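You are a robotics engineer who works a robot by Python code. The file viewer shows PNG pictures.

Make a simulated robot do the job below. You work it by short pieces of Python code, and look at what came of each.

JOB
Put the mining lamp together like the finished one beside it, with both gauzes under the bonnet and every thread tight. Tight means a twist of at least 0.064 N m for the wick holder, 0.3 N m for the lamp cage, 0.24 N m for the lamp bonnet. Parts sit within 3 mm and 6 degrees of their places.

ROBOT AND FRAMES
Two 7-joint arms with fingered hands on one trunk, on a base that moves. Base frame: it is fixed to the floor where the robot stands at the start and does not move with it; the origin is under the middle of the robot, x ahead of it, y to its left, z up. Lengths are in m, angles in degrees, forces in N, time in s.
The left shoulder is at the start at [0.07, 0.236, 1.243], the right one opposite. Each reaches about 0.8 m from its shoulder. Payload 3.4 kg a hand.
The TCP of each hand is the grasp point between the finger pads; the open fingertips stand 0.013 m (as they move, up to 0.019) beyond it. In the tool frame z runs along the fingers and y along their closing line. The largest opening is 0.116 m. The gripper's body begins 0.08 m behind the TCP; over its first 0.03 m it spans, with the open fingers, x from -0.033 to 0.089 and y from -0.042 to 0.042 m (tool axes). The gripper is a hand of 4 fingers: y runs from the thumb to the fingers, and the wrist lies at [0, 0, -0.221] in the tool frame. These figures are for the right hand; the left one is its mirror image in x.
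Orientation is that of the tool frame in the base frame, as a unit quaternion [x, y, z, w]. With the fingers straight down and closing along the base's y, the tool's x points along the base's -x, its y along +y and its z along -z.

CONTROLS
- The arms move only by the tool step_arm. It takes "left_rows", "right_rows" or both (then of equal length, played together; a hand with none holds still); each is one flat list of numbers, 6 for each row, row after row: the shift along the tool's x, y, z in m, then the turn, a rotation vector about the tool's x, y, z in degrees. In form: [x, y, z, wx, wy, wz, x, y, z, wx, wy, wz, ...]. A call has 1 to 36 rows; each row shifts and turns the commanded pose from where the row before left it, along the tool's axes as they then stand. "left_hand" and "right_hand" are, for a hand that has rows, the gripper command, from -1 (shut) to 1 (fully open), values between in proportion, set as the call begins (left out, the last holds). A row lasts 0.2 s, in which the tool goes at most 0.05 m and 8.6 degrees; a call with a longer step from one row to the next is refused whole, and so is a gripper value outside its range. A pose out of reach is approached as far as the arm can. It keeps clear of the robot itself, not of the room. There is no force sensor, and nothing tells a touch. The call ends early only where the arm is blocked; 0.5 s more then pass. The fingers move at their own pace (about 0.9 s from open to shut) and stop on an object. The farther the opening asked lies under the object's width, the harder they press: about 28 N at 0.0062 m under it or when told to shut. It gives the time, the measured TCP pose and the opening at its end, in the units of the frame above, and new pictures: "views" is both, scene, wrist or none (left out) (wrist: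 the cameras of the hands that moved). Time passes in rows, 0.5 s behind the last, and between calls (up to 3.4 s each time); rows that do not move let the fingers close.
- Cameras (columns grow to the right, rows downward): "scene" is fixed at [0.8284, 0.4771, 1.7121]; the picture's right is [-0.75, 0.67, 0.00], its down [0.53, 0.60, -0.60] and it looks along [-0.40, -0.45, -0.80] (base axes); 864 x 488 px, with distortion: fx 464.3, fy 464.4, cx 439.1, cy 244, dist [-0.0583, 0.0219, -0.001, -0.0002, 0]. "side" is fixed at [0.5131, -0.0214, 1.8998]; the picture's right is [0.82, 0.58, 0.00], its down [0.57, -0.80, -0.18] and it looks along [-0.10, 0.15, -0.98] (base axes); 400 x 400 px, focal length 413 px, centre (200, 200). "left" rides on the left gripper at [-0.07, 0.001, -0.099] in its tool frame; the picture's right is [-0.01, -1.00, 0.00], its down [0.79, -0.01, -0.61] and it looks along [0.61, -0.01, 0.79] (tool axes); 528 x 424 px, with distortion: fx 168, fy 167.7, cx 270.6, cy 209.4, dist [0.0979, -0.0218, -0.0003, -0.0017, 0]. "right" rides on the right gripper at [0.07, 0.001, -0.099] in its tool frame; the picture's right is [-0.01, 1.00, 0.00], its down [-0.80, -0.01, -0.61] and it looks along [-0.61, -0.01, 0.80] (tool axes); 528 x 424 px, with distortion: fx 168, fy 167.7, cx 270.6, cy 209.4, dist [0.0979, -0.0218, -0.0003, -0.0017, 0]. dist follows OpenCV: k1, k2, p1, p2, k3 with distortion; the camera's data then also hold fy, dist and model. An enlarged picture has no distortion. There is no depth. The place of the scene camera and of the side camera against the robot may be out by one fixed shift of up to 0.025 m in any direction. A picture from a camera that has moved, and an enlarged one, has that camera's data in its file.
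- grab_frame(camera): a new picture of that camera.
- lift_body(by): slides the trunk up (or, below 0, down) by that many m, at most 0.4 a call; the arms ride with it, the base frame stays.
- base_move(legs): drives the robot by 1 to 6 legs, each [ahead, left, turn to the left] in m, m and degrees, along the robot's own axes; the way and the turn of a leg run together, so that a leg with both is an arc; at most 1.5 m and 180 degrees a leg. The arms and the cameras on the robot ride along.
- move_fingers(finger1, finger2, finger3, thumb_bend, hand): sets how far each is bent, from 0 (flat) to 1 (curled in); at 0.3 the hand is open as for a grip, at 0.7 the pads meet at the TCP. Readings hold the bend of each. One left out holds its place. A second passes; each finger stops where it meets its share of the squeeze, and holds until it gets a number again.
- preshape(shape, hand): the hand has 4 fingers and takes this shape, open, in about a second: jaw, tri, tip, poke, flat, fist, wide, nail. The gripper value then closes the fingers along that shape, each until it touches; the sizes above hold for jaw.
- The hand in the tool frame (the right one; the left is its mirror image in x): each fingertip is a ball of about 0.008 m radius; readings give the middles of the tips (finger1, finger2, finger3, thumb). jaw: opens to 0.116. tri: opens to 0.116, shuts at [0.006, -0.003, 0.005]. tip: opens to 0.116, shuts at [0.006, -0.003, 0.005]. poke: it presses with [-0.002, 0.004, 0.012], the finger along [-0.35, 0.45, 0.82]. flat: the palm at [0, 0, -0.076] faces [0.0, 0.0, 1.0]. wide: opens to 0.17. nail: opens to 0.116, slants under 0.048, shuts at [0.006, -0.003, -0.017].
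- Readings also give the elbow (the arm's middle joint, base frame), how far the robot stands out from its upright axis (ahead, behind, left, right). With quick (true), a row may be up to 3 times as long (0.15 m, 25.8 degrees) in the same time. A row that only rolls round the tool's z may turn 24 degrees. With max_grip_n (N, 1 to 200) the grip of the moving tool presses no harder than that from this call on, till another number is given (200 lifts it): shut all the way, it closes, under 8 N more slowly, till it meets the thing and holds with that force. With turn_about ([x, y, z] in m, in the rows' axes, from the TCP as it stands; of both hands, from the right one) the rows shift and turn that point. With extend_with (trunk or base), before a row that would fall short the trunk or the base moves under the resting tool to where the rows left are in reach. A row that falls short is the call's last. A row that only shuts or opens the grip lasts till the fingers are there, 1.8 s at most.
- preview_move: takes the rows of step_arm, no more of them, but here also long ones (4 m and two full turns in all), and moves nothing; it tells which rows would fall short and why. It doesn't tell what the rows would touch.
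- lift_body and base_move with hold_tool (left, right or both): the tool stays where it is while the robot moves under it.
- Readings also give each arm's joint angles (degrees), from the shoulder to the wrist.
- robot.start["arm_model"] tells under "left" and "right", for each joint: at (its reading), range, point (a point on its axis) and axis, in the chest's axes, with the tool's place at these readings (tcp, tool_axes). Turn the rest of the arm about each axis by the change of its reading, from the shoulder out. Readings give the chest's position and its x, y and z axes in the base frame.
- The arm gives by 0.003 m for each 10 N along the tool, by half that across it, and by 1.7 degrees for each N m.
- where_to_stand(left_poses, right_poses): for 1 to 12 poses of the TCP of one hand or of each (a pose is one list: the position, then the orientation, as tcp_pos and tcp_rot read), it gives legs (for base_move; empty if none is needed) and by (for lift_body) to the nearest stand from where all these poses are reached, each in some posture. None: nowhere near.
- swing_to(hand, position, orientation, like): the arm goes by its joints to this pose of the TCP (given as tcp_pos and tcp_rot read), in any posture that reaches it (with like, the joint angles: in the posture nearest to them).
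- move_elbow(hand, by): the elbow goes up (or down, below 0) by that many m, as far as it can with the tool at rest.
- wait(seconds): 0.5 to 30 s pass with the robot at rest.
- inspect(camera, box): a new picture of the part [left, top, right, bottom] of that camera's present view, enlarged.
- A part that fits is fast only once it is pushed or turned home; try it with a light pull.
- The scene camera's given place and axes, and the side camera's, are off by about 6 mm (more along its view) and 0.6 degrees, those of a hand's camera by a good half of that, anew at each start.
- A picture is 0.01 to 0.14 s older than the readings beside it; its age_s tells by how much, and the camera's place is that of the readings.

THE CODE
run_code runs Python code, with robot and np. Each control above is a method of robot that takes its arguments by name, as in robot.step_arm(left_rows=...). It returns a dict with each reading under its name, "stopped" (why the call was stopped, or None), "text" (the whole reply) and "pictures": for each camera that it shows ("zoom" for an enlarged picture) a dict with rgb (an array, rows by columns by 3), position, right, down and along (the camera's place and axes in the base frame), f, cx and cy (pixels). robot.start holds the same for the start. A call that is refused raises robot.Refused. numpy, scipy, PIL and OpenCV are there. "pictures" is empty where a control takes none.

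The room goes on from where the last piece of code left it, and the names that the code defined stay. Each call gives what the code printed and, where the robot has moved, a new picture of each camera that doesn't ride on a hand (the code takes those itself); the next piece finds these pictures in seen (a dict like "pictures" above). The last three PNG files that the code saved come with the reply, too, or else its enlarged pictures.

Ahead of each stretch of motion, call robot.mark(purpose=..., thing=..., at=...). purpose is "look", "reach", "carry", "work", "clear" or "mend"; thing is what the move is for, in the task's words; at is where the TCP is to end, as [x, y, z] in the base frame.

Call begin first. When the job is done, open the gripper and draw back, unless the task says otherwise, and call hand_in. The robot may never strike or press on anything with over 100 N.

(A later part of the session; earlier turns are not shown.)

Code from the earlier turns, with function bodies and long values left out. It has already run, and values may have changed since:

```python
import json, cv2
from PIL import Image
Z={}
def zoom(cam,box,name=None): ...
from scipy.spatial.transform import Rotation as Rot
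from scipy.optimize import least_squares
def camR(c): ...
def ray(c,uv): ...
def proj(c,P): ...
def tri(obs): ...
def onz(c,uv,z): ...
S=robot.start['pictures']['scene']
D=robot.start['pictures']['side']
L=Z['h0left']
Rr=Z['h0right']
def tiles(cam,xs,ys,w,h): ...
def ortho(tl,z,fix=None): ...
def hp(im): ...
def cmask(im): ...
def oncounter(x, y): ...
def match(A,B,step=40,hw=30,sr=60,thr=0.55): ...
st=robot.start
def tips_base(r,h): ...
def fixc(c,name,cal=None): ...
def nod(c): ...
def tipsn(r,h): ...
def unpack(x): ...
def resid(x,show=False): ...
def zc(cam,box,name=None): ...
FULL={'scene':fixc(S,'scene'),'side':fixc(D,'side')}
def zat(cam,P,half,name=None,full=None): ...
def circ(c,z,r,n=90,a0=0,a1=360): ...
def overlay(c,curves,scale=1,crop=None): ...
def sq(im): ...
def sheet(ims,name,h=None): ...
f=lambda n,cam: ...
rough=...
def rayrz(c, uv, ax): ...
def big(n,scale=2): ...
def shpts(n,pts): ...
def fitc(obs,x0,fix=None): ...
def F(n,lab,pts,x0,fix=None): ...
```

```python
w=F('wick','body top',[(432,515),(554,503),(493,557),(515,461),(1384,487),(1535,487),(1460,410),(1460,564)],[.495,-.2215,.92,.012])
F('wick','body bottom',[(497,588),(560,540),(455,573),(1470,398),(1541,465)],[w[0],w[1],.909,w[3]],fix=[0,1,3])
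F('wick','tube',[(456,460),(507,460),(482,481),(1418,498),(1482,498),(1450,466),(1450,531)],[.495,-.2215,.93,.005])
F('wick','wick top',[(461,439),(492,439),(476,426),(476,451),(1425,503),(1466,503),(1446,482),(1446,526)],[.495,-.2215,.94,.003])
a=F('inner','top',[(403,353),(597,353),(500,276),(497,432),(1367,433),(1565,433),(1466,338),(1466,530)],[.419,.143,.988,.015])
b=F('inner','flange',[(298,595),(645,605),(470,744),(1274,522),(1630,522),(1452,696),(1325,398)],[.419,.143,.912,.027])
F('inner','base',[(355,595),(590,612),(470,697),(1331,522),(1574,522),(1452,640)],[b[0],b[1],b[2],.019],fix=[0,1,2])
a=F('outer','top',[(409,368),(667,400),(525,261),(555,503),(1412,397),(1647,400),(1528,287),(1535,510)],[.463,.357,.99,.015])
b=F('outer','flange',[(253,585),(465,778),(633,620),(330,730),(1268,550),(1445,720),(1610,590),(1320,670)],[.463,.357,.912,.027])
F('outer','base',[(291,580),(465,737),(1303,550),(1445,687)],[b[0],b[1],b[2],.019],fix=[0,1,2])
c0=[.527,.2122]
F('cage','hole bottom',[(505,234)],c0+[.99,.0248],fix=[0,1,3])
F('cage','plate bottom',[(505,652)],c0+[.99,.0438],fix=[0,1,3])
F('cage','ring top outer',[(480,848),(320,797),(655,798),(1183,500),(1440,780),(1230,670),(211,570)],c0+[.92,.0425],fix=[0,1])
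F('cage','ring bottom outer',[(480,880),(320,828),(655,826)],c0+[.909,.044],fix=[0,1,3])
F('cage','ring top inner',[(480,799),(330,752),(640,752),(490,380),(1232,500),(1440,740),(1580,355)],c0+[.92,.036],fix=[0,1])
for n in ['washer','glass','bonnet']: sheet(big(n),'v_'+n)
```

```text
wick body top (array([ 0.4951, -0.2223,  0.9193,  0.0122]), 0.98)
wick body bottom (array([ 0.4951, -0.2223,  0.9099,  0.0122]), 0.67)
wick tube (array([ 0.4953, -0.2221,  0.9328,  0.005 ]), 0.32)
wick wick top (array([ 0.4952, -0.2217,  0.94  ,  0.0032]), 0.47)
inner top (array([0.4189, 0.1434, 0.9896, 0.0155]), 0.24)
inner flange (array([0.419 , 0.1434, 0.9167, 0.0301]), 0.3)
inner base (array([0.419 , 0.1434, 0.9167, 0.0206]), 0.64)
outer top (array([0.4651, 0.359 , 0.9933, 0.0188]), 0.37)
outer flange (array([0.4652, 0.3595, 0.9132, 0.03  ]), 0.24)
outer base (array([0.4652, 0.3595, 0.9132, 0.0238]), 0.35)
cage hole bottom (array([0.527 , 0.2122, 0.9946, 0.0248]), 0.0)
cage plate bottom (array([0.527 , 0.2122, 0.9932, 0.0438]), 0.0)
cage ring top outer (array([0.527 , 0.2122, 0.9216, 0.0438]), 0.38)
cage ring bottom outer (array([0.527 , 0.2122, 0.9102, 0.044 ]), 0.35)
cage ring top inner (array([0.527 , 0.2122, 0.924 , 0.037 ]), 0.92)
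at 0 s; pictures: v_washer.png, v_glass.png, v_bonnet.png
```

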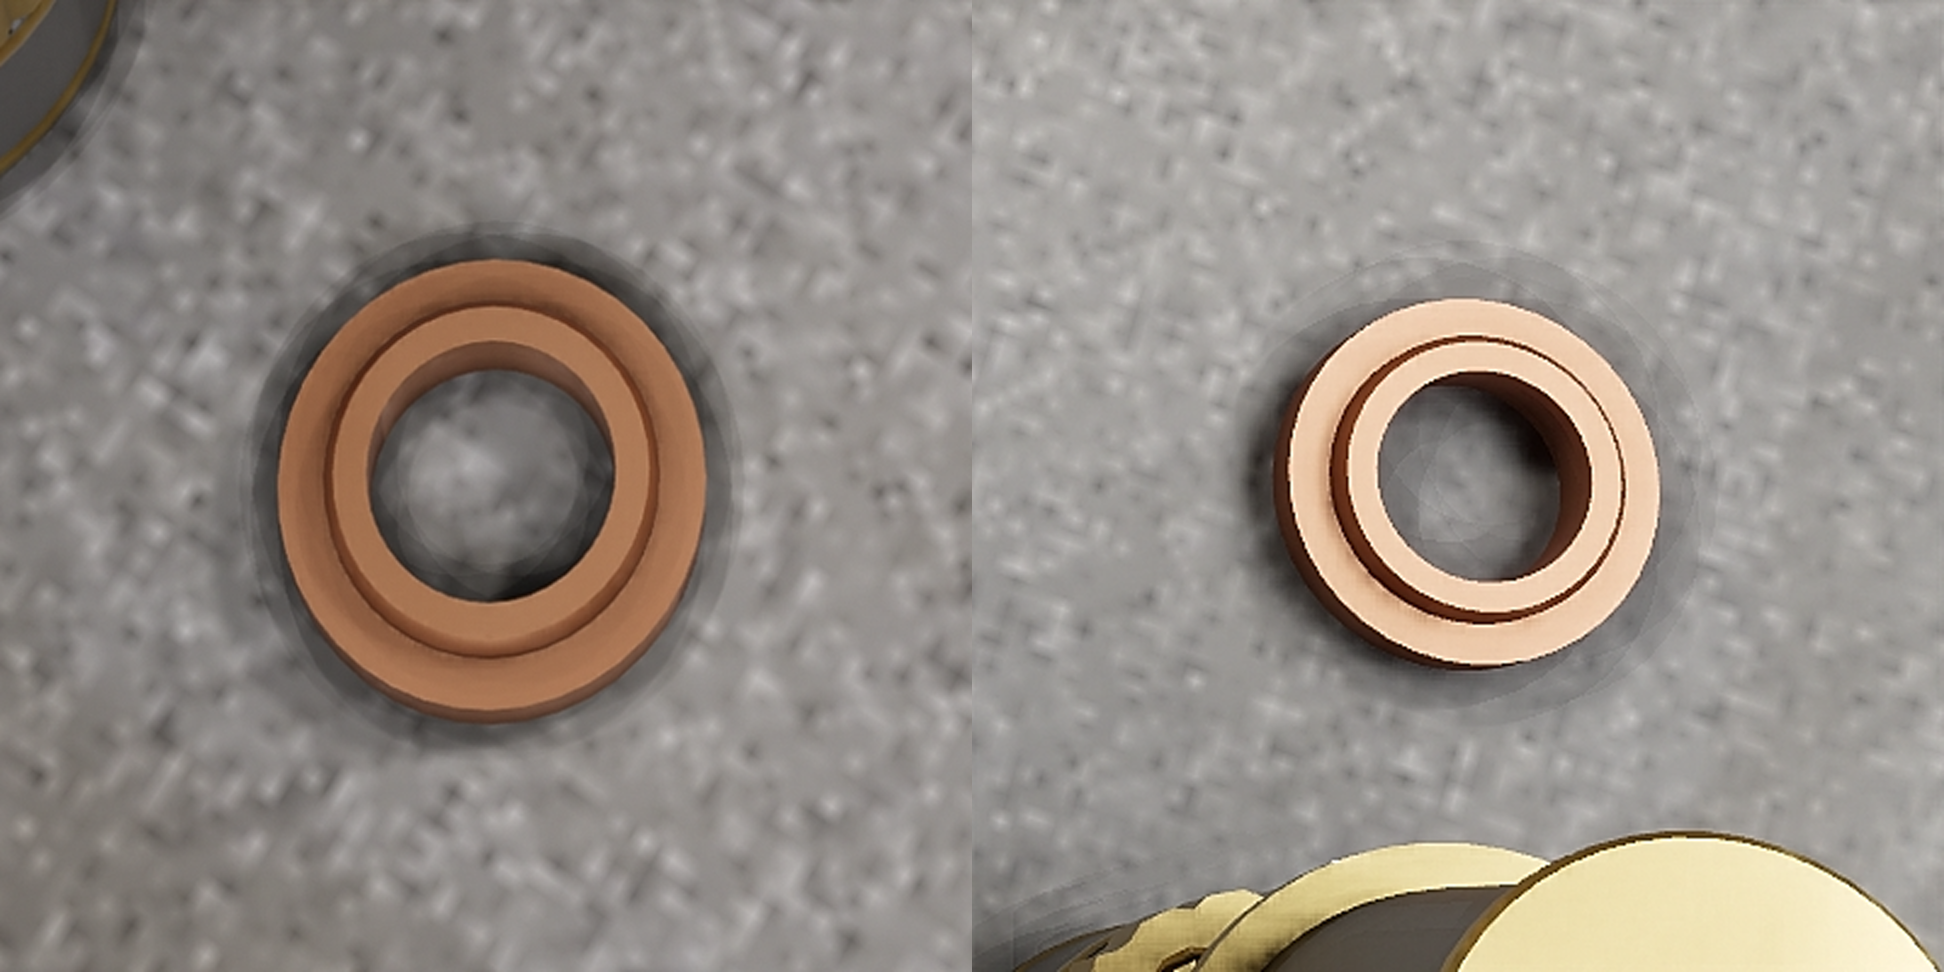

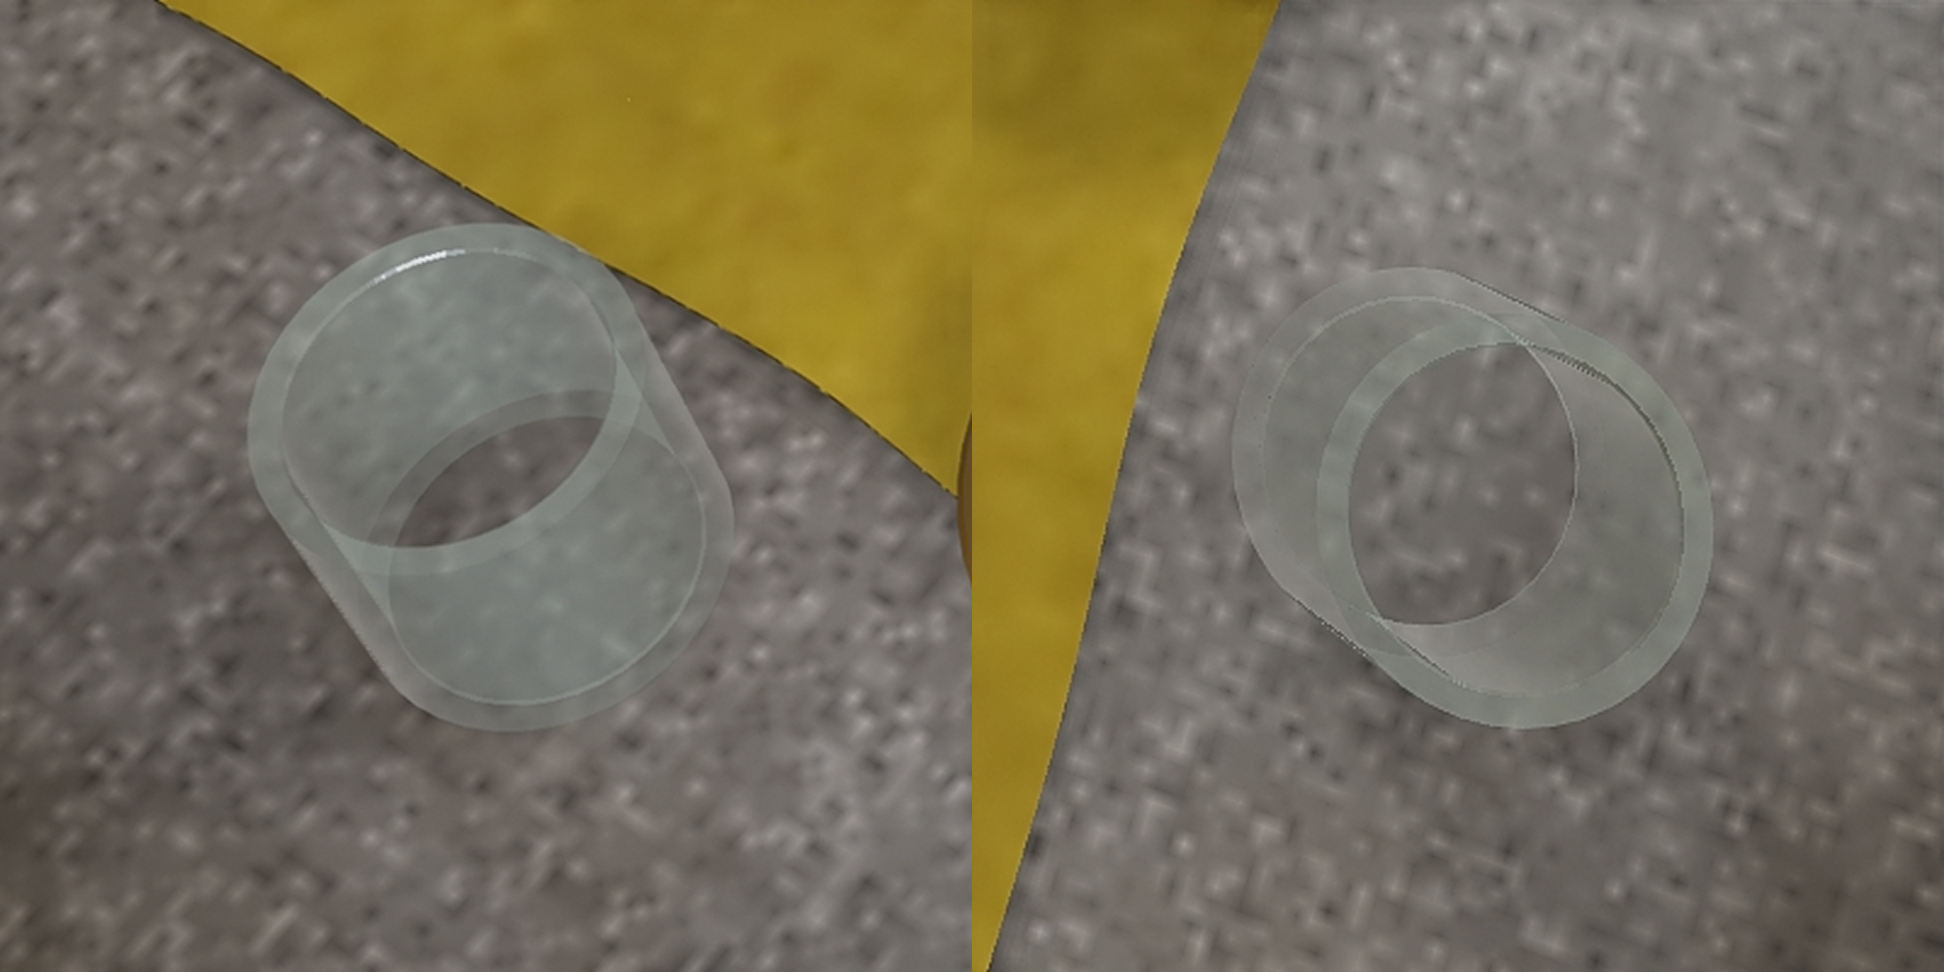

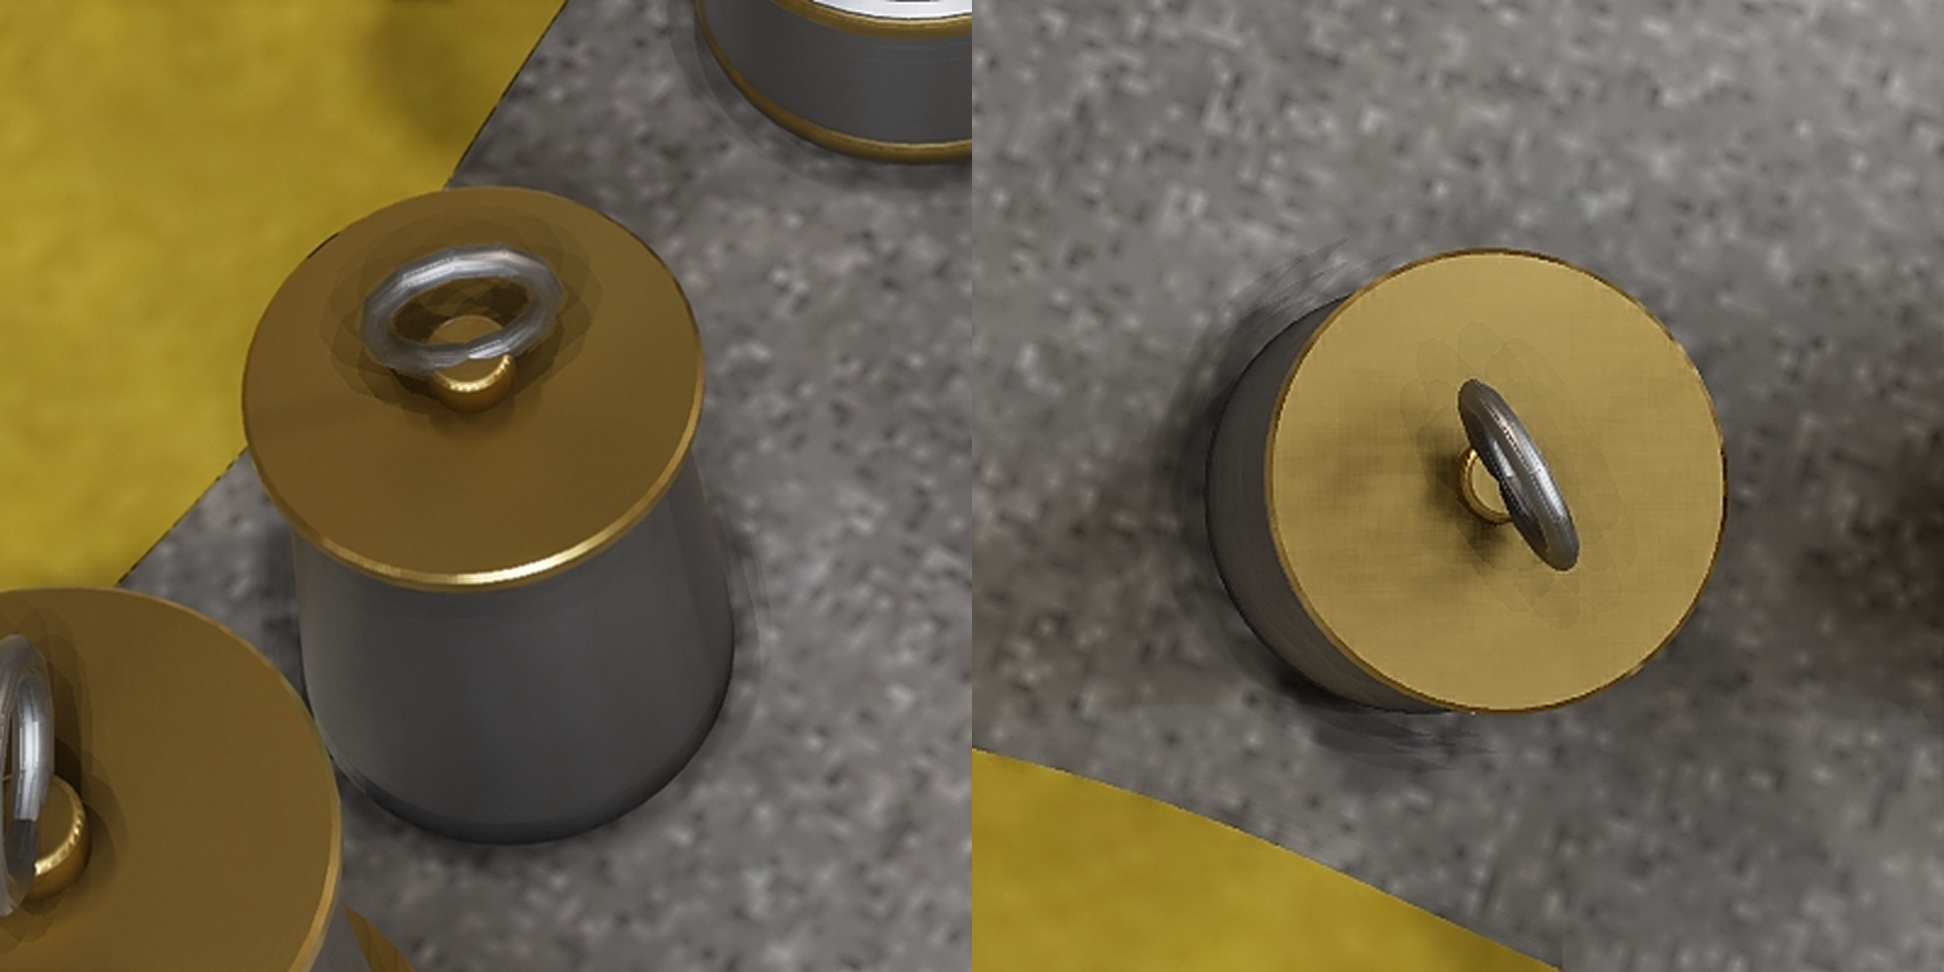

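```python
a=F('washer','flange top',[(279,485),(706,485),(497,259),(488,709),(1288,480),(1660,485),(1466,298),(1480,663)],[.698,.303,.915,.03])
F('washer','lip top',[(334,470),(649,470),(497,307),(490,641),(1348,475),(1622,475),(1478,341),(1490,612)],[.698,.303,.92,.022])
b=F('washer','hole top',[(369,472),(615,472),(495,341),(490,602),(1379,475),(1591,475),(1480,371),(1490,580)],[.698,.303,.92,.017])
F('washer','hole bottom',[(495,369),(1560,485)],[b[0],b[1],.909,b[3]],fix=[0,1,3])
F('washer','flange bottom',[(488,723),(1273,480)],[a[0],a[1],.909,a[3]],fix=[0,1,3])
F('glass','top outer',[(248,440),(490,223),(410,574),(642,365),(1317,500),(1713,535),(1522,728),(1510,314)],[.783,-.006,.96,.028])
F('glass','top inner',[(281,435),(475,250),(415,547),(616,365),(1349,505),(1682,530),(1522,697),(1510,343)],[.783,-.006,.96,.028])
F('glass','bot outer',[(510,731),(734,520),(580,390),(1232,445),(1412,267)],[.783,-.006,.91,.028])
F('glass','bot inner',[(510,703),(705,530),(575,416),(1264,450),(1412,297),(1577,470),(1430,625)],[.783,-.006,.91,.028])
a=F('bonnet','cap top',[(246,400),(699,370),(490,187),(460,574),(1273,478),(1723,485),(1493,253),(1505,708)],[.598,.082,1.0,.036])
F('bonnet','cap wide',[(242,402),(704,375),(460,586),(1266,478),(1727,485),(1493,248),(1505,713)],[.598,.082,1.0,.036])
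F('bonnet','bottom',[(515,843),(734,640),(370,795),(1206,495),(1270,652),(1280,340)],[a[0],a[1],.909,.036],fix=[0,1])
print(tri(shpts('bonnet',[(462,262),(1528,480)])))
print(tri(shpts('bonnet',[(372,330),(1563,552)])),tri(shpts('bonnet',[(550,295),(1474,398)])))
z=zat('right',(0.7215,0.176,0.99),0.06);Image.fromarray(z['rgb']).resize((1056,848),Image.LANCZOS).save('a.png')
z=zat('scene',(0.7215,0.176,0.975),0.03);Image.fromarray(z['rgb']).resize((1728,972),Image.LANCZOS).save('b.png')
z=zat('right',(0.419,0.143,0.92),0.02);Image.fromarray(z['rgb']).resize((1056,848),Image.LANCZOS).save('c.png')
```

```text
washer flange top (array([0.698 , 0.3036, 0.9191, 0.0311]), 0.26)
washer lip top (array([0.6982, 0.3037, 0.9239, 0.0229]), 0.37)
washer hole top (array([0.6981, 0.3037, 0.9242, 0.0178]), 0.3)
washer hole bottom (array([0.6981, 0.3037, 0.9102, 0.0178]), 0.09)
washer flange bottom (array([0.698 , 0.3036, 0.9109, 0.0311]), 0.02)
glass top outer (array([ 0.7832, -0.0054,  0.9675,  0.0298]), 0.3)
glass top inner (array([ 0.7831, -0.0051,  0.9674,  0.0253]), 0.63)
glass bot outer (array([ 0.783 , -0.0053,  0.9091,  0.0299]), 0.18)
glass bot inner (array([ 0.7832, -0.0051,  0.9096,  0.0252]), 0.34)
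bonnet cap top (array([0.5988, 0.0825, 1.0015, 0.036 ]), 0.43)
bonnet cap wide (array([0.5989, 0.0825, 0.9995, 0.0369]), 0.26)
bonnet bottom (array([0.5988, 0.0825, 0.9092, 0.0369]), 0.95)
(array([0.5982, 0.0817, 1.0338]), array([0.0015, 0.0015]))
(array([0.6114, 0.0764, 1.0218]), array([0., 0.])) (array([0.5865, 0.0886, 1.0201]), array([0.0006, 0.0006]))
at 0 s; pictures: a.png, b.png, c.png
```

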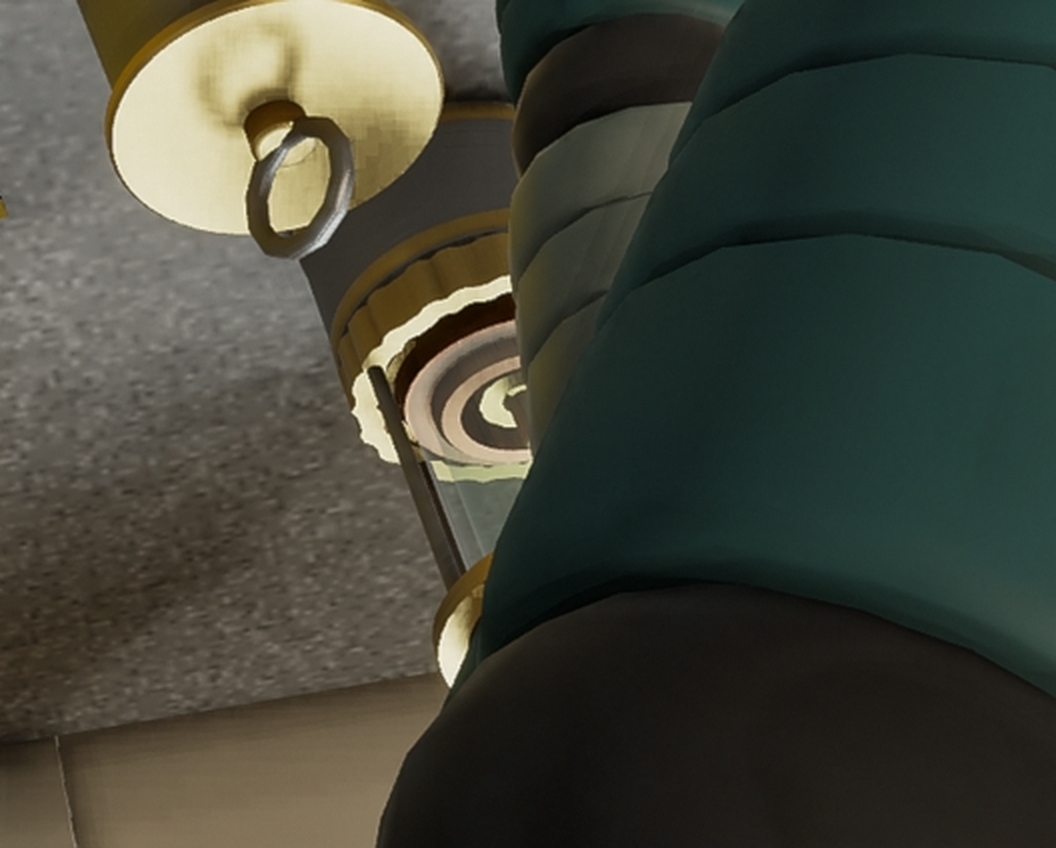

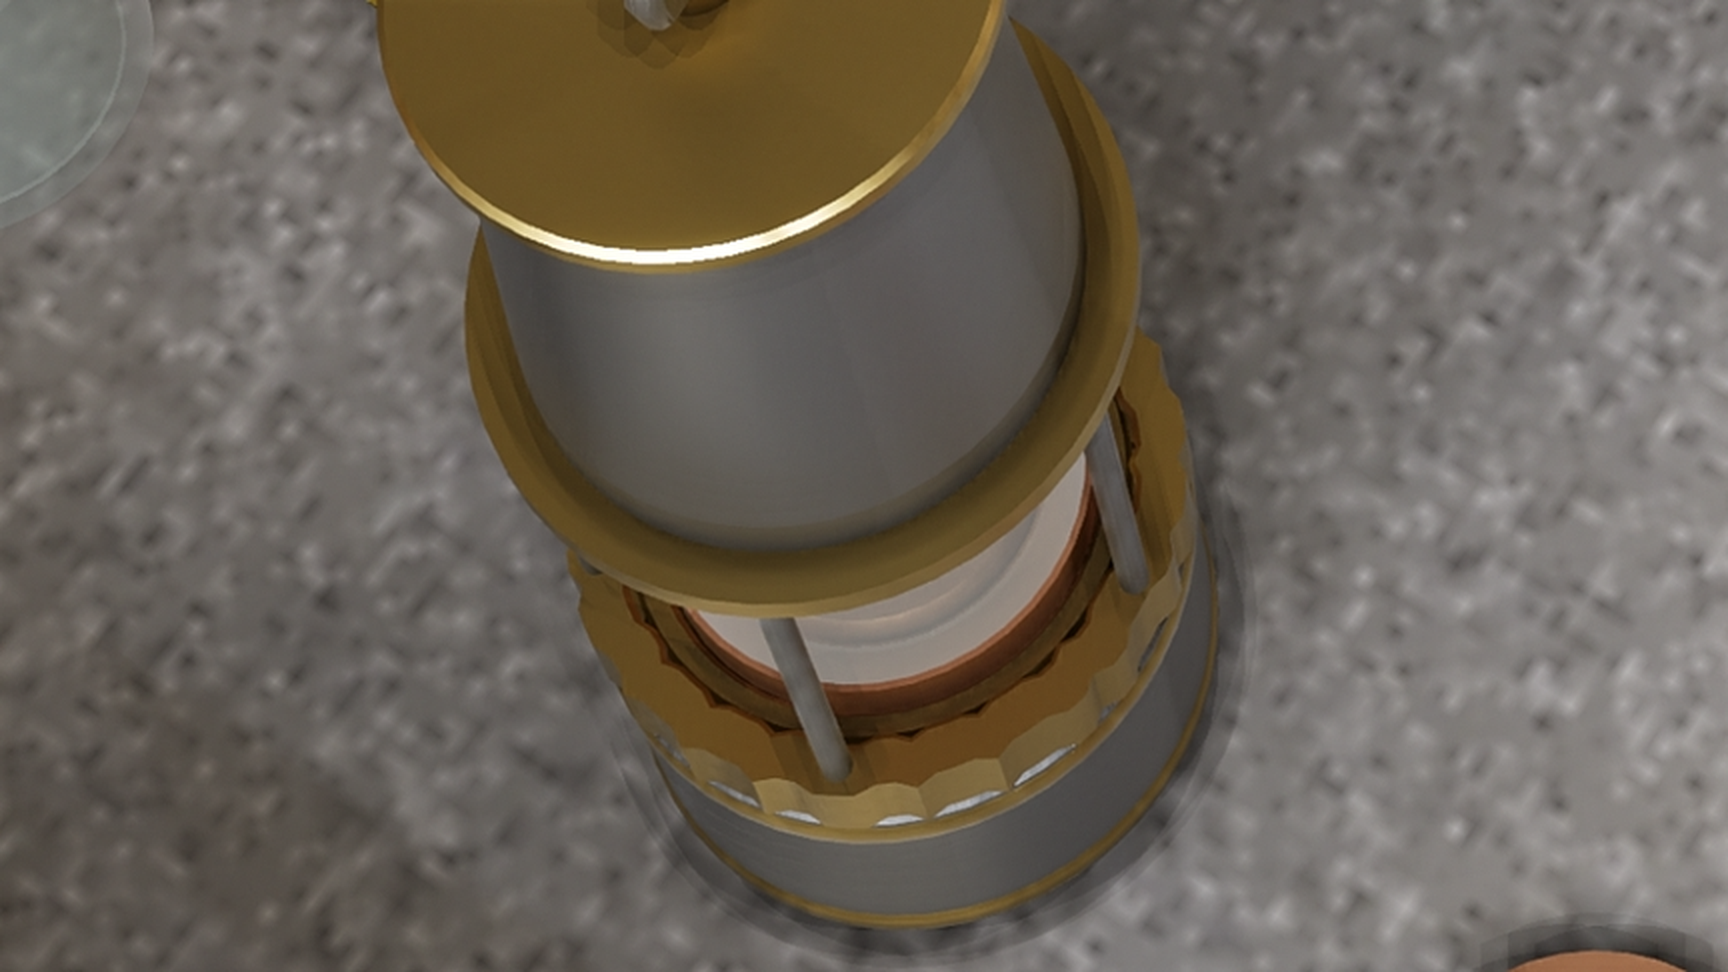

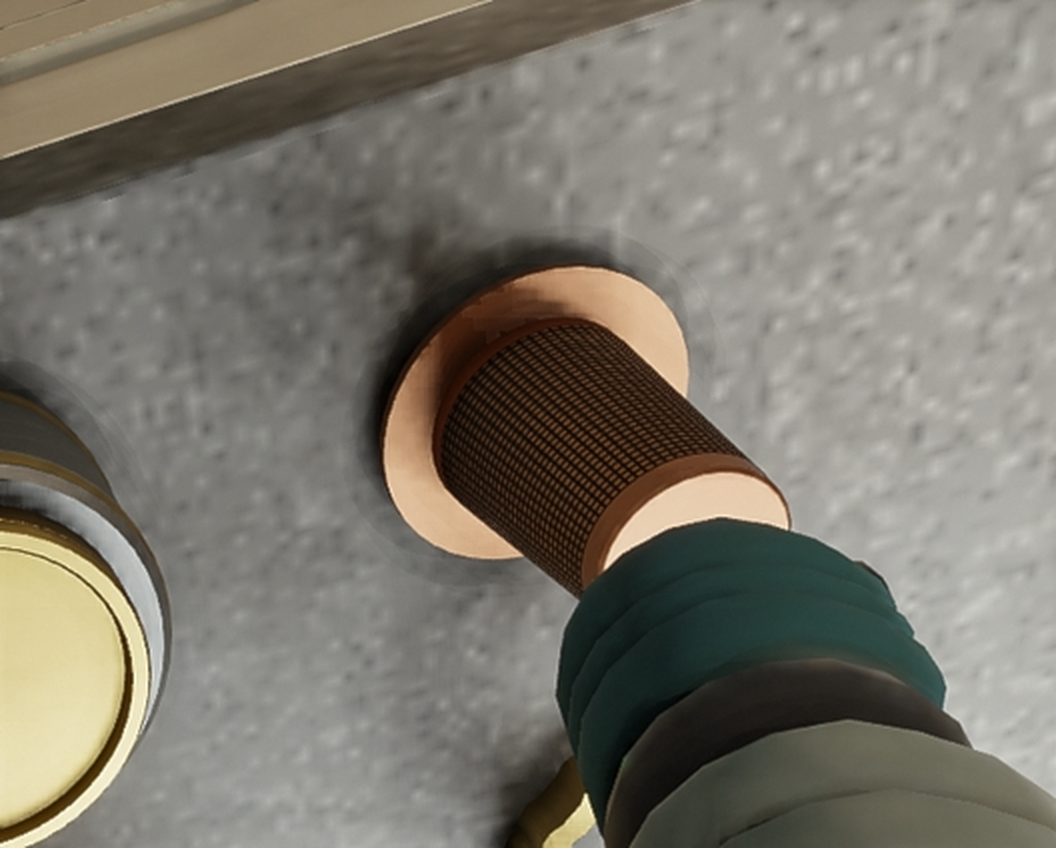

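```python
Rf=fixc(Rr,'right');Lf=fixc(L,'left')
print('estop',tri([(FULL['side'],(150,192)),(Rf,(621/2,62/2))]))
print('edge',onz(FULL['side'],[(121,382),(185,200),(215,110)],0.909))
a=zc('right',[150,0,420,150],'b1');b=zc('side',[60,120,220,280],'b2');c=zc('left',[220,100,420,260],'b3')
for n in ['b1','b2','b3']: Image.fromarray(Z[n]['rgb']).resize((Z[n]['rgb'].shape[1]*2,Z[n]['rgb'].shape[0]*2),Image.LANCZOS).save(n+'.png')
```

```text
estop (array([0.1342, 0.1242, 0.2375]), array([0.0016, 0.0016]))
edge [[ 0.4929 -0.3302  0.909 ]
 [ 0.3632  0.0982  0.909 ]
 [ 0.2876  0.334   0.909 ]]
at 0 s; pictures: b1.png, b2.png, b3.png
```

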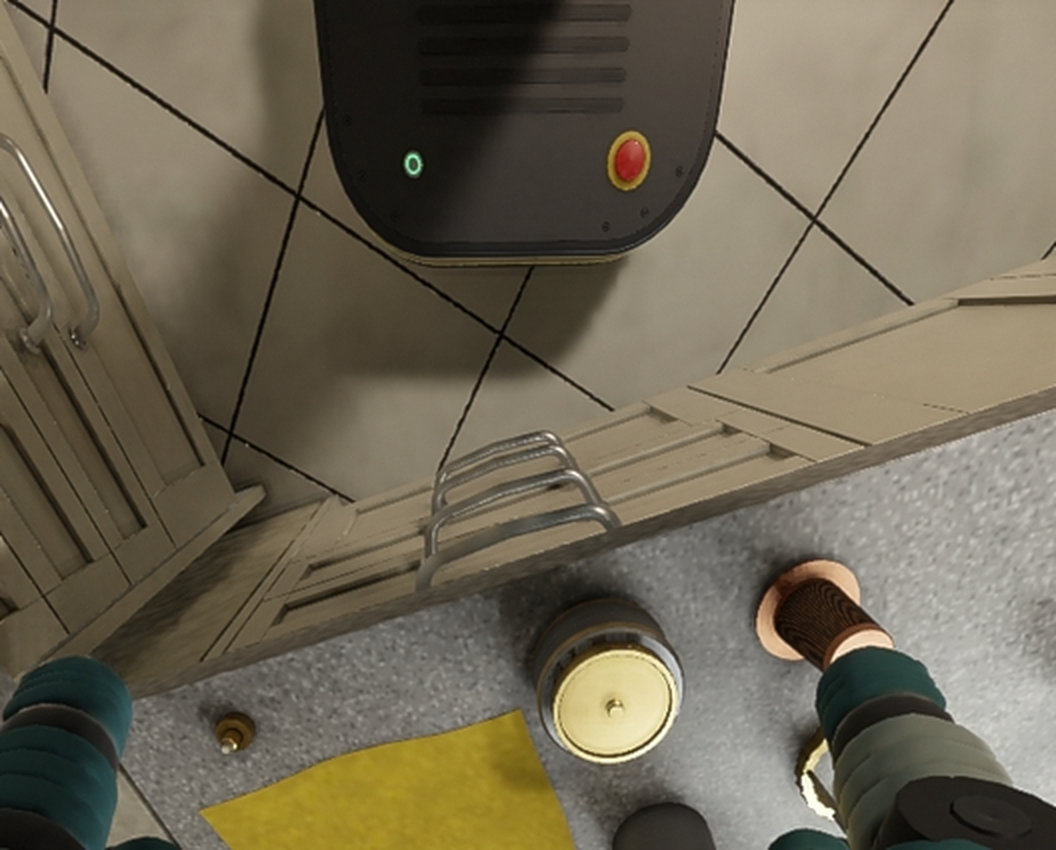

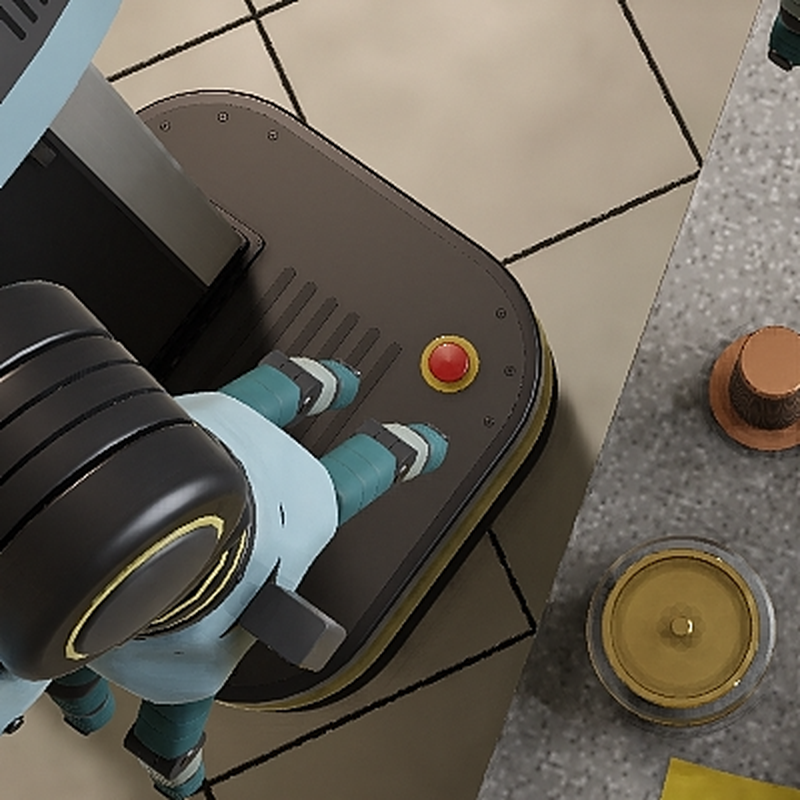

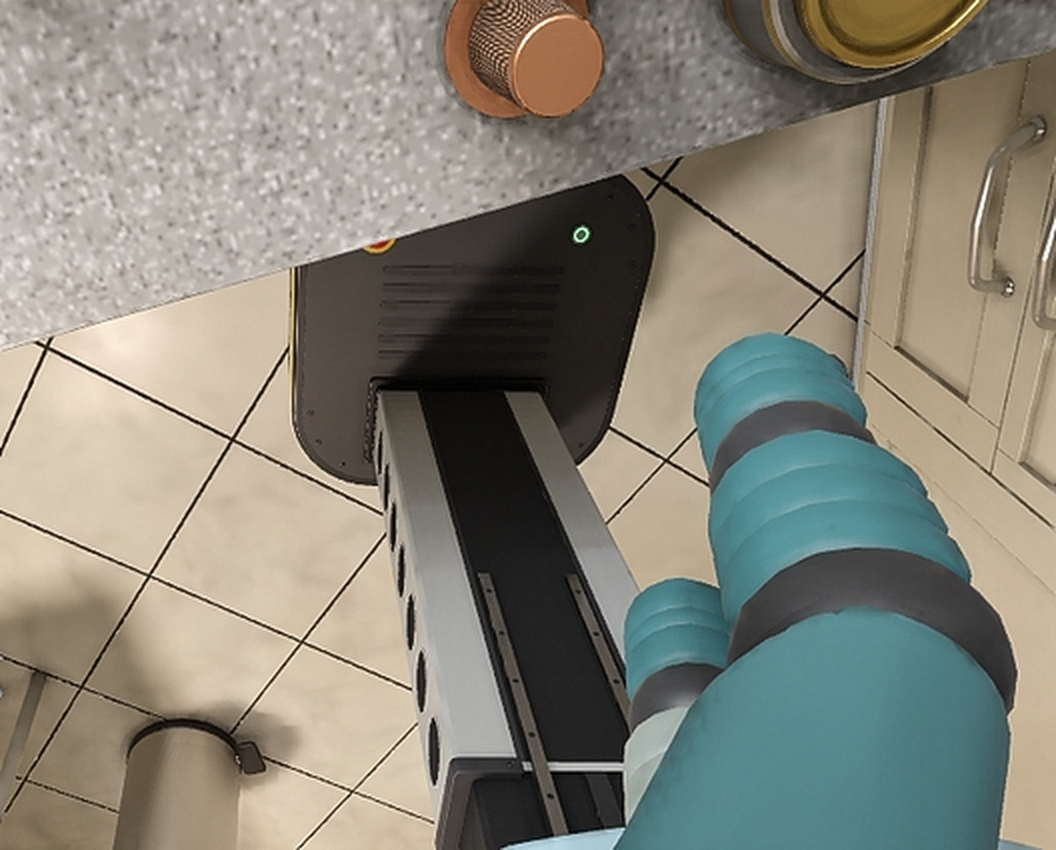

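```python
AM=robot.start['arm_model']
def fk(h,q):
    m=AM[h];R=np.eye(3);t=np.zeros(3);pts=[]
    for i in range(7):
        p=np.array(m['point'][i]);a=np.array(m['axis'][i]);a=a/np.linalg.norm(a)
        pts.append(R@p+t)
        Ri=Rot.from_rotvec(a*np.radians(q[i]-m['at'][i])).as_matrix()
        t=R@(p-Ri@p)+t;R=R@Ri
    return R@np.array(m['tcp'])+t,R@np.array(m['tool_axes']).T,np.array(pts)
def ik(h,p,R,chest,q0=None,yaw=0,n=1,seed=0):
    m=AM[h];lo,hi=np.array(m['range']).T
    C=Rot.from_euler('z',yaw,degrees=True).as_matrix()
    pl=C.T@(np.array(p)-chest);Rl=C.T@R
    rng=np.random.default_rng(seed);out=[]
    for k in range(n):
        qs=np.clip(np.array(q0 if q0 is not None else m['at'],float),lo+1,hi-1) if k==0 else rng.uniform(lo+5,hi-5)
        def rs(q):
            a,b,_=fk(h,q);return np.r_[(a-pl)*1000,Rot.from_matrix(Rl.T@b).as_rotvec()*300,(q-qs)*0.002]
        s=least_squares(rs,qs,bounds=(lo,hi),max_nfev=60)
        out.append((np.linalg.norm(s.fun[:6]),s.x,fk(h,s.x)[2]@C.T+chest))
    return out
for h in AM:
    P=np.array(AM[h]['point']);print(h,np.linalg.norm(P[3]-P[1]),np.linalg.norm(P[5]-P[3]),np.linalg.norm(P[5]-P[1]))
    q=np.array(AM[h]['at']);
    for e in [2,10,20,30,40]:
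        q[3]=e;P=fk(h,q)[2];print(e,np.linalg.norm(P[5]-P[1]).round(4),end='; ')
    print()
print('microwave top front corners',onz(FULL['scene'],[(283,66),(382,0)],1.2),onz(FULL['scene'],[(283,66),(382,0)],1.15),'bottom',onz(FULL['scene'],[(311,158),(405,82)],0.92))
print('side counter edge',onz(FULL['scene'],[(313,175),(415,85)],0.909))
print(robot.where_to_stand(left_poses=[[0.698,0.3036,0.929,0,1,0,0]])['text'])
```

```text
left 0.27502994382430435 0.30482201364074746 0.41180875415658663
2 0.5779; 10 0.5798; 20 0.5782; 30 0.5722; 40 0.5619; 
right 0.2750640107320476 0.30488884859896076 0.3860400756398227
2 0.578; 10 0.5799; 20 0.5783; 30 0.5723; 40 0.562; 
microwave top front corners [[ 0.4806 -0.3751  1.2   ]
 [ 0.1537 -0.4695  1.2   ]] [[ 0.449  -0.4551  1.15  ]
 [ 0.0913 -0.5584  1.15  ]] bottom [[ 0.4646 -0.4018  0.92  ]
 [ 0.0735 -0.5012  0.92  ]]
side counter edge [[ 0.4896 -0.3567  0.909 ]
 [ 0.0507 -0.4823  0.909 ]]
legs: [[0.15, -0.075, 0.0], [0.0, 0.0, -15.0]]
by: 0.0
at 0 s; pictures: scene, side
```

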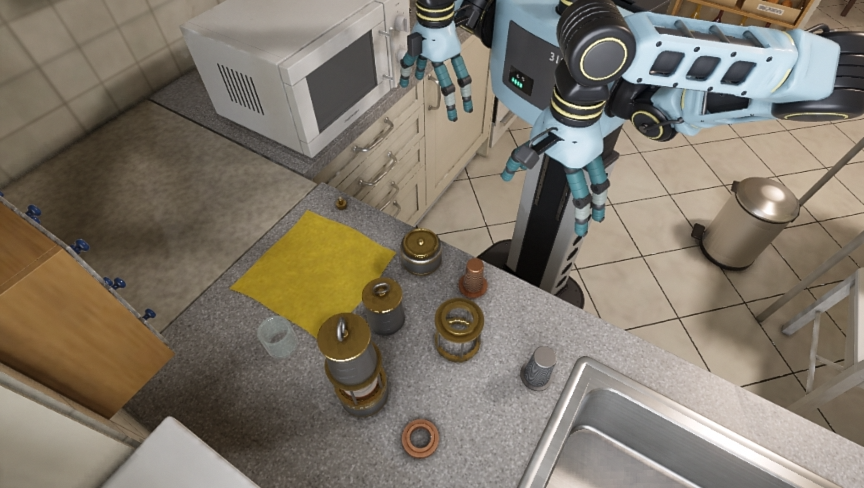

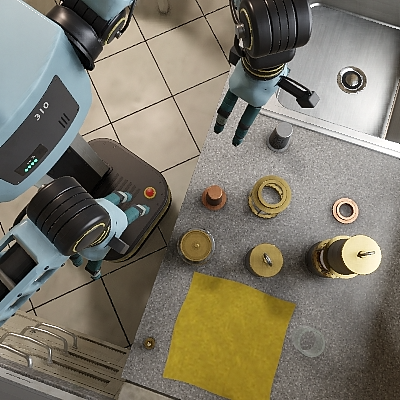

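```python
R0=Rot.from_quat([0,1,0,0]).as_matrix()
def ori(az,tilt,roll=0):
    return Rot.from_euler('ZY',[az,-tilt],degrees=True).as_matrix()@R0@Rot.from_euler('z',roll,degrees=True).as_matrix()
def pose_of(r,h): return np.array(r[h+'_tcp_pos']),Rot.from_quat(r[h+'_tcp_rot']).as_matrix()
CMD={h:pose_of(st,h) for h in['left','right']}
ST={h:np.r_[CMD[h][0],0,0,0] for h in CMD}   # x,y,z of reference point, az, tilt, roll
OFF={h:np.zeros(3) for h in CMD}
def s2p(s,off):
    R=ori(*s[3:]);return s[:3]-R@off,R
def setoff(h,off):
    p,R=s2p(ST[h],OFF[h]);OFF[h]=np.array(off,float);ST[h]=np.r_[p+R@OFF[h],ST[h][3:]]
def plan(h,wps,v=0.035,w=8.2,sm=3,n=None):
    # wps: list of 6-vectors or (6-vector, speed)
    pts=[ST[h]];T=[0]
    for q in wps:
        vv=v
        if len(q)==2:q,vv=q
        q=np.array(q,float);a=pts[-1]
        ss=[s2p(a+(q-a)*t,OFF[h]) for t in np.linspace(0,1,41)]
        dl=max(np.linalg.norm(b[0]-c[0]) for b,c in zip(ss,ss[1:]))*40
        da=max(Rot.from_matrix(b[1].T@c[1]).magnitude() for b,c in zip(ss,ss[1:]))*40*180/np.pi
        T.append(T[-1]+max(dl/vv,da/w,1e-3));pts.append(q)
    pts=np.array(pts);T=np.array(T);N=int(np.ceil(T[-1]-1e-9))
    if n: N=max(N,n-sm+1)
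    t=np.linspace(0,T[-1],N+1);X=np.stack([np.interp(t,T,pts[:,k]) for k in range(6)],1)
    X=np.vstack([np.repeat(X[:1],sm-1,0),X,np.repeat(X[-1:],sm-1,0)])
    X=np.stack([np.convolve(X[:,k],np.ones(sm)/sm,'valid') for k in range(6)],1)
    return X[1:]
def torows(h,X):
    p,R=CMD[h];rows=[]
    for s in X:
        q,Q=s2p(s,OFF[h]);rows.append(np.r_[R.T@(q-p),Rot.from_matrix(R.T@Q).as_rotvec(degrees=True)]);p,R=q,Q
    return np.array(rows)
def pad(X,n): return np.vstack([X,np.repeat(X[-1:],n-len(X),0)])
def args(left,right):
    P={h:X for h,X in(('left',left),('right',right)) if X is not None}
    n=max(len(X) for X in P.values());P={h:pad(np.array(X),n) for h,X in P.items()}
    return P,{h+'_rows':[float(round(x,6)) for x in torows(h,X).ravel()] for h,X in P.items()}
def prev(left=None,right=None):
    P,a=args(left,right);r=robot.preview_move(**a);print(len(list(P.values())[0]),'rows:',r['text']);return r
LAST=st;LOG=[]
def report(r,hs):
    for h in hs:
        p,R=pose_of(r,h);q,Q=CMD[h]
        print(h,'tcp',p,'err mm',((p-q)*1e3).round(1),'rot err',Rot.from_matrix(R@Q.T).as_rotvec(degrees=True).round(2),'w',r[h+'_gripper_width'])
        print('   q',r[h+'_joint angles'],'elbow',r[h+'_elbow'],'tips',r[h+'_fingertips'])
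    print('t',r['time'],'stopped',r['stopped'],'chest',r['chest position'])
def go(left=None,right=None,quiet=False,**kw):
    global LAST
    P,a=args(left,right);r=robot.step_arm(**a,**kw)
    for h,X in P.items(): ST[h]=X[-1].copy();CMD[h]=s2p(ST[h],OFF[h])
    LAST=r;LOG.append((r,{h:(CMD[h][0].copy(),CMD[h][1].copy()) for h in CMD}))
    if not quiet or r['stopped']:report(r,P.keys())
    if r['stopped']: print(r['text'])
    return r
def hold(h,n=1): return np.repeat(ST[h][None],n,0)
def gv(w): return float(np.clip(2*w/0.116-1,-1,1))
def endp(h,X): return [float(round(x,4)) for x in s2p(X[-1],OFF[h])[0]]
H=0.9095
TANK=np.array([0.4538,0.0204]);WICK=np.array([0.4951,-0.2222])
chest=np.array(st['chest position'])
for az in [0,-5,-10]:
    p,R=s2p(np.r_[TANK,0.939,az,82,0],np.array([0,0,0.009]))
    for e,q,P in ik('left',p,R,chest,n=4):
        if e<1:print(az,q.round(0),P[3])
setoff('left',[0,0,0.009]);setoff('right',[0.019,0,0.009])
XL=plan('left',[[0.41,0.08,1.13,-5,55,0],[0.425,0.023,1.01,-5,82,0],([0.44,0.0216,0.965,-5,82,0],0.015)])
XR=plan('right',[[0.47,-0.205,1.06,150,4.7,0],([*WICK,0.975,175,4.7,0],0.02)])
prev(XL,XR);print(len(XL),len(XR))
```

```text
0 [  55.   18. -115.  109.  148.  103.   20.] [0.284  0.2978 1.0831]
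-5 [  58.   21. -118.  112.  146.   98.   22.] [0.2878 0.3121 1.0946]
-10 [  61.   24. -121.  114.  145.   94.   24.] [0.2918 0.325  1.1081]
-10 [ -39.  -23.  -22.  114. -153.    1. -149.] [-0.063   0.1205  1.034 ]
25 rows: left hand would fall short: row 7, 8, 9, 10, 11, 12, 13, 14, 15 (row 7: joint 4 at its end (1 is at the shoulder); short by 0.027 m and 7.0 degrees; another posture of the arm reaches the last pose; with extend_with the robot looks for a place from which the rows are in reach)
left fingertips at the last pose, as now bent (base frame): [[0.443, 0.086, 0.984], [0.437, 0.086, 0.947], [0.426, -0.045, 0.947], [0.431, -0.046, 0.984]]
right fingertips at the last pose, as now bent (base frame): [[0.488, -0.289, 0.979], [0.45, -0.286, 0.982], [0.462, -0.155, 0.982], [0.499, -0.158, 0.979]]
16 25
at 0 s; pictures: scene, side
```

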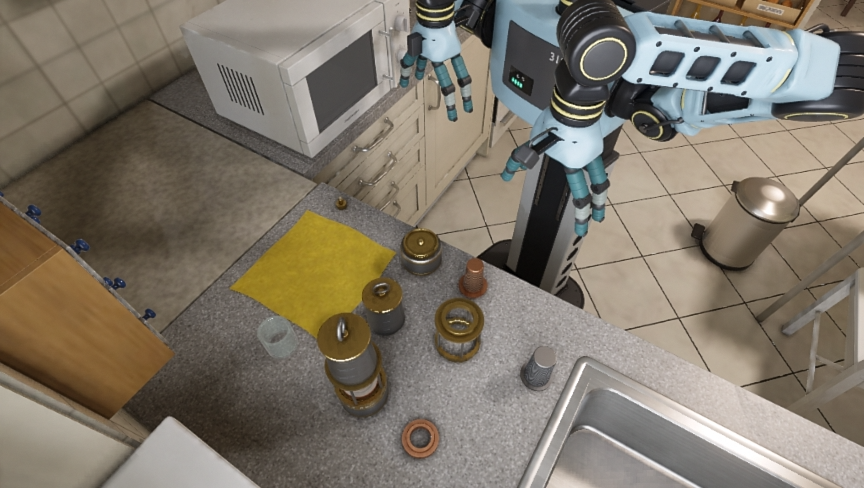

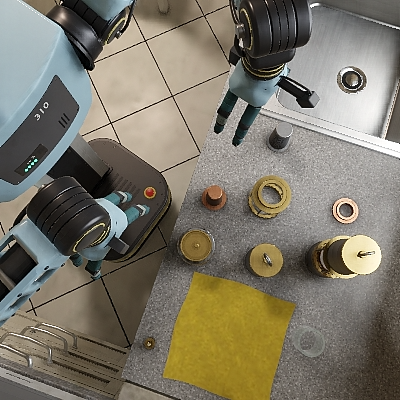

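```python
def sim(h,X,q=None,chest=None,every=3,yaw=0):
    q=np.array(q if q is not None else LAST[h+'_joint angles']);chest=np.array(chest if chest is not None else LAST['chest position'])
    for i,s in enumerate(X):
        p,R=s2p(s,OFF[h]);e,q,P=ik(h,p,R,chest,q,yaw)[0]
        if i%every==0 or i==len(X)-1: print(i,round(e,1),q.round(0),'elb',P[3].round(3),'wr',P[5].round(3))
    return q
XL=plan('left',[[0.50,0.13,1.11,-8,42,0],[0.465,0.03,1.03,-5,72,0],([0.445,0.0212,0.975,-5,82,0],0.02)])
prev(XL,XR);sim('left',XL);sim('right',XR)
```

```text
25 rows: left hand would fall short: row 10, 11, 12, 13, 14, 15, 16 (row 10: joint 1, 2 at its end (1 is at the shoulder); short by 0.005 m and 1.0 degrees; another posture of the arm reaches the last pose; with extend_with the robot looks for a place from which the rows are in reach)
left fingertips at the last pose, as now bent (base frame): [[0.447, 0.085, 0.994], [0.442, 0.086, 0.956], [0.431, -0.046, 0.956], [0.436, -0.046, 0.994]]
right fingertips at the last pose, as now bent (base frame): [[0.488, -0.289, 0.979], [0.45, -0.286, 0.982], [0.462, -0.155, 0.982], [0.499, -0.158, 0.979]]
0 0.0 [-20. 133.  46. 103. -48.  95. -50.] elb [0.158 0.422 1.428] wr [0.4   0.245 1.48 ]
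3 0.0 [-22. 133.  45. 119. -64.  71. -39.] elb [0.165 0.423 1.423] wr [0.372 0.201 1.408]
6 0.0 [ -31.  140.   42.  131. -101.   49.   -8.] elb [0.202 0.397 1.425] wr [0.346 0.157 1.303]
9 4.9 [ -66.  147.   55.  138. -153.   78.   27.] elb [0.298 0.366 1.329] wr [0.283 0.099 1.183]
12 100.1 [ -66.  147.   50.  142. -164.   80.   32.] elb [0.298 0.367 1.327] wr [0.261 0.112 1.164]
15 144.8 [ -66.  147.   49.  143. -164.   81.   33.] elb [0.298 0.367 1.326] wr [0.256 0.114 1.162]
0 0.0 [127.  31. -90. 108. -54.  98. 167.] elb [ 0.27  -0.352  1.394] wr [ 0.346 -0.063  1.454]
3 0.0 [121.  34. -89. 109. -60.  98. 144.] elb [ 0.278 -0.365  1.371] wr [ 0.363 -0.078  1.43 ]
6 0.0 [115.  38. -88. 111. -65.  97. 116.] elb [ 0.281 -0.381  1.346] wr [ 0.38  -0.098  1.403]
9 0.0 [110.  42. -88. 112. -70.  96.  88.] elb [ 0.279 -0.397  1.322] wr [ 0.399 -0.122  1.376]
12 0.0 [105.  46. -88. 111. -74.  95.  59.] elb [ 0.274 -0.412  1.301] wr [ 0.419 -0.148  1.349]
15 0.0 [101.  49. -89. 109. -77.  95.  28.] elb [ 0.268 -0.423  1.283] wr [ 0.441 -0.175  1.322]
18 0.0 [ 97.  50. -90. 104. -80.  94.  -2.] elb [ 0.265 -0.429  1.269] wr [ 0.466 -0.201  1.293]
21 0.0 [ 92.  50. -93. 100. -85.  90. -24.] elb [ 0.267 -0.428  1.251] wr [ 0.484 -0.215  1.243]
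24 0.0 [ 89.  49. -95.  97. -88.  87. -38.] elb [ 0.27  -0.425  1.238] wr [ 0.495 -0.222  1.206]
at 0 s; pictures: scene, side
```

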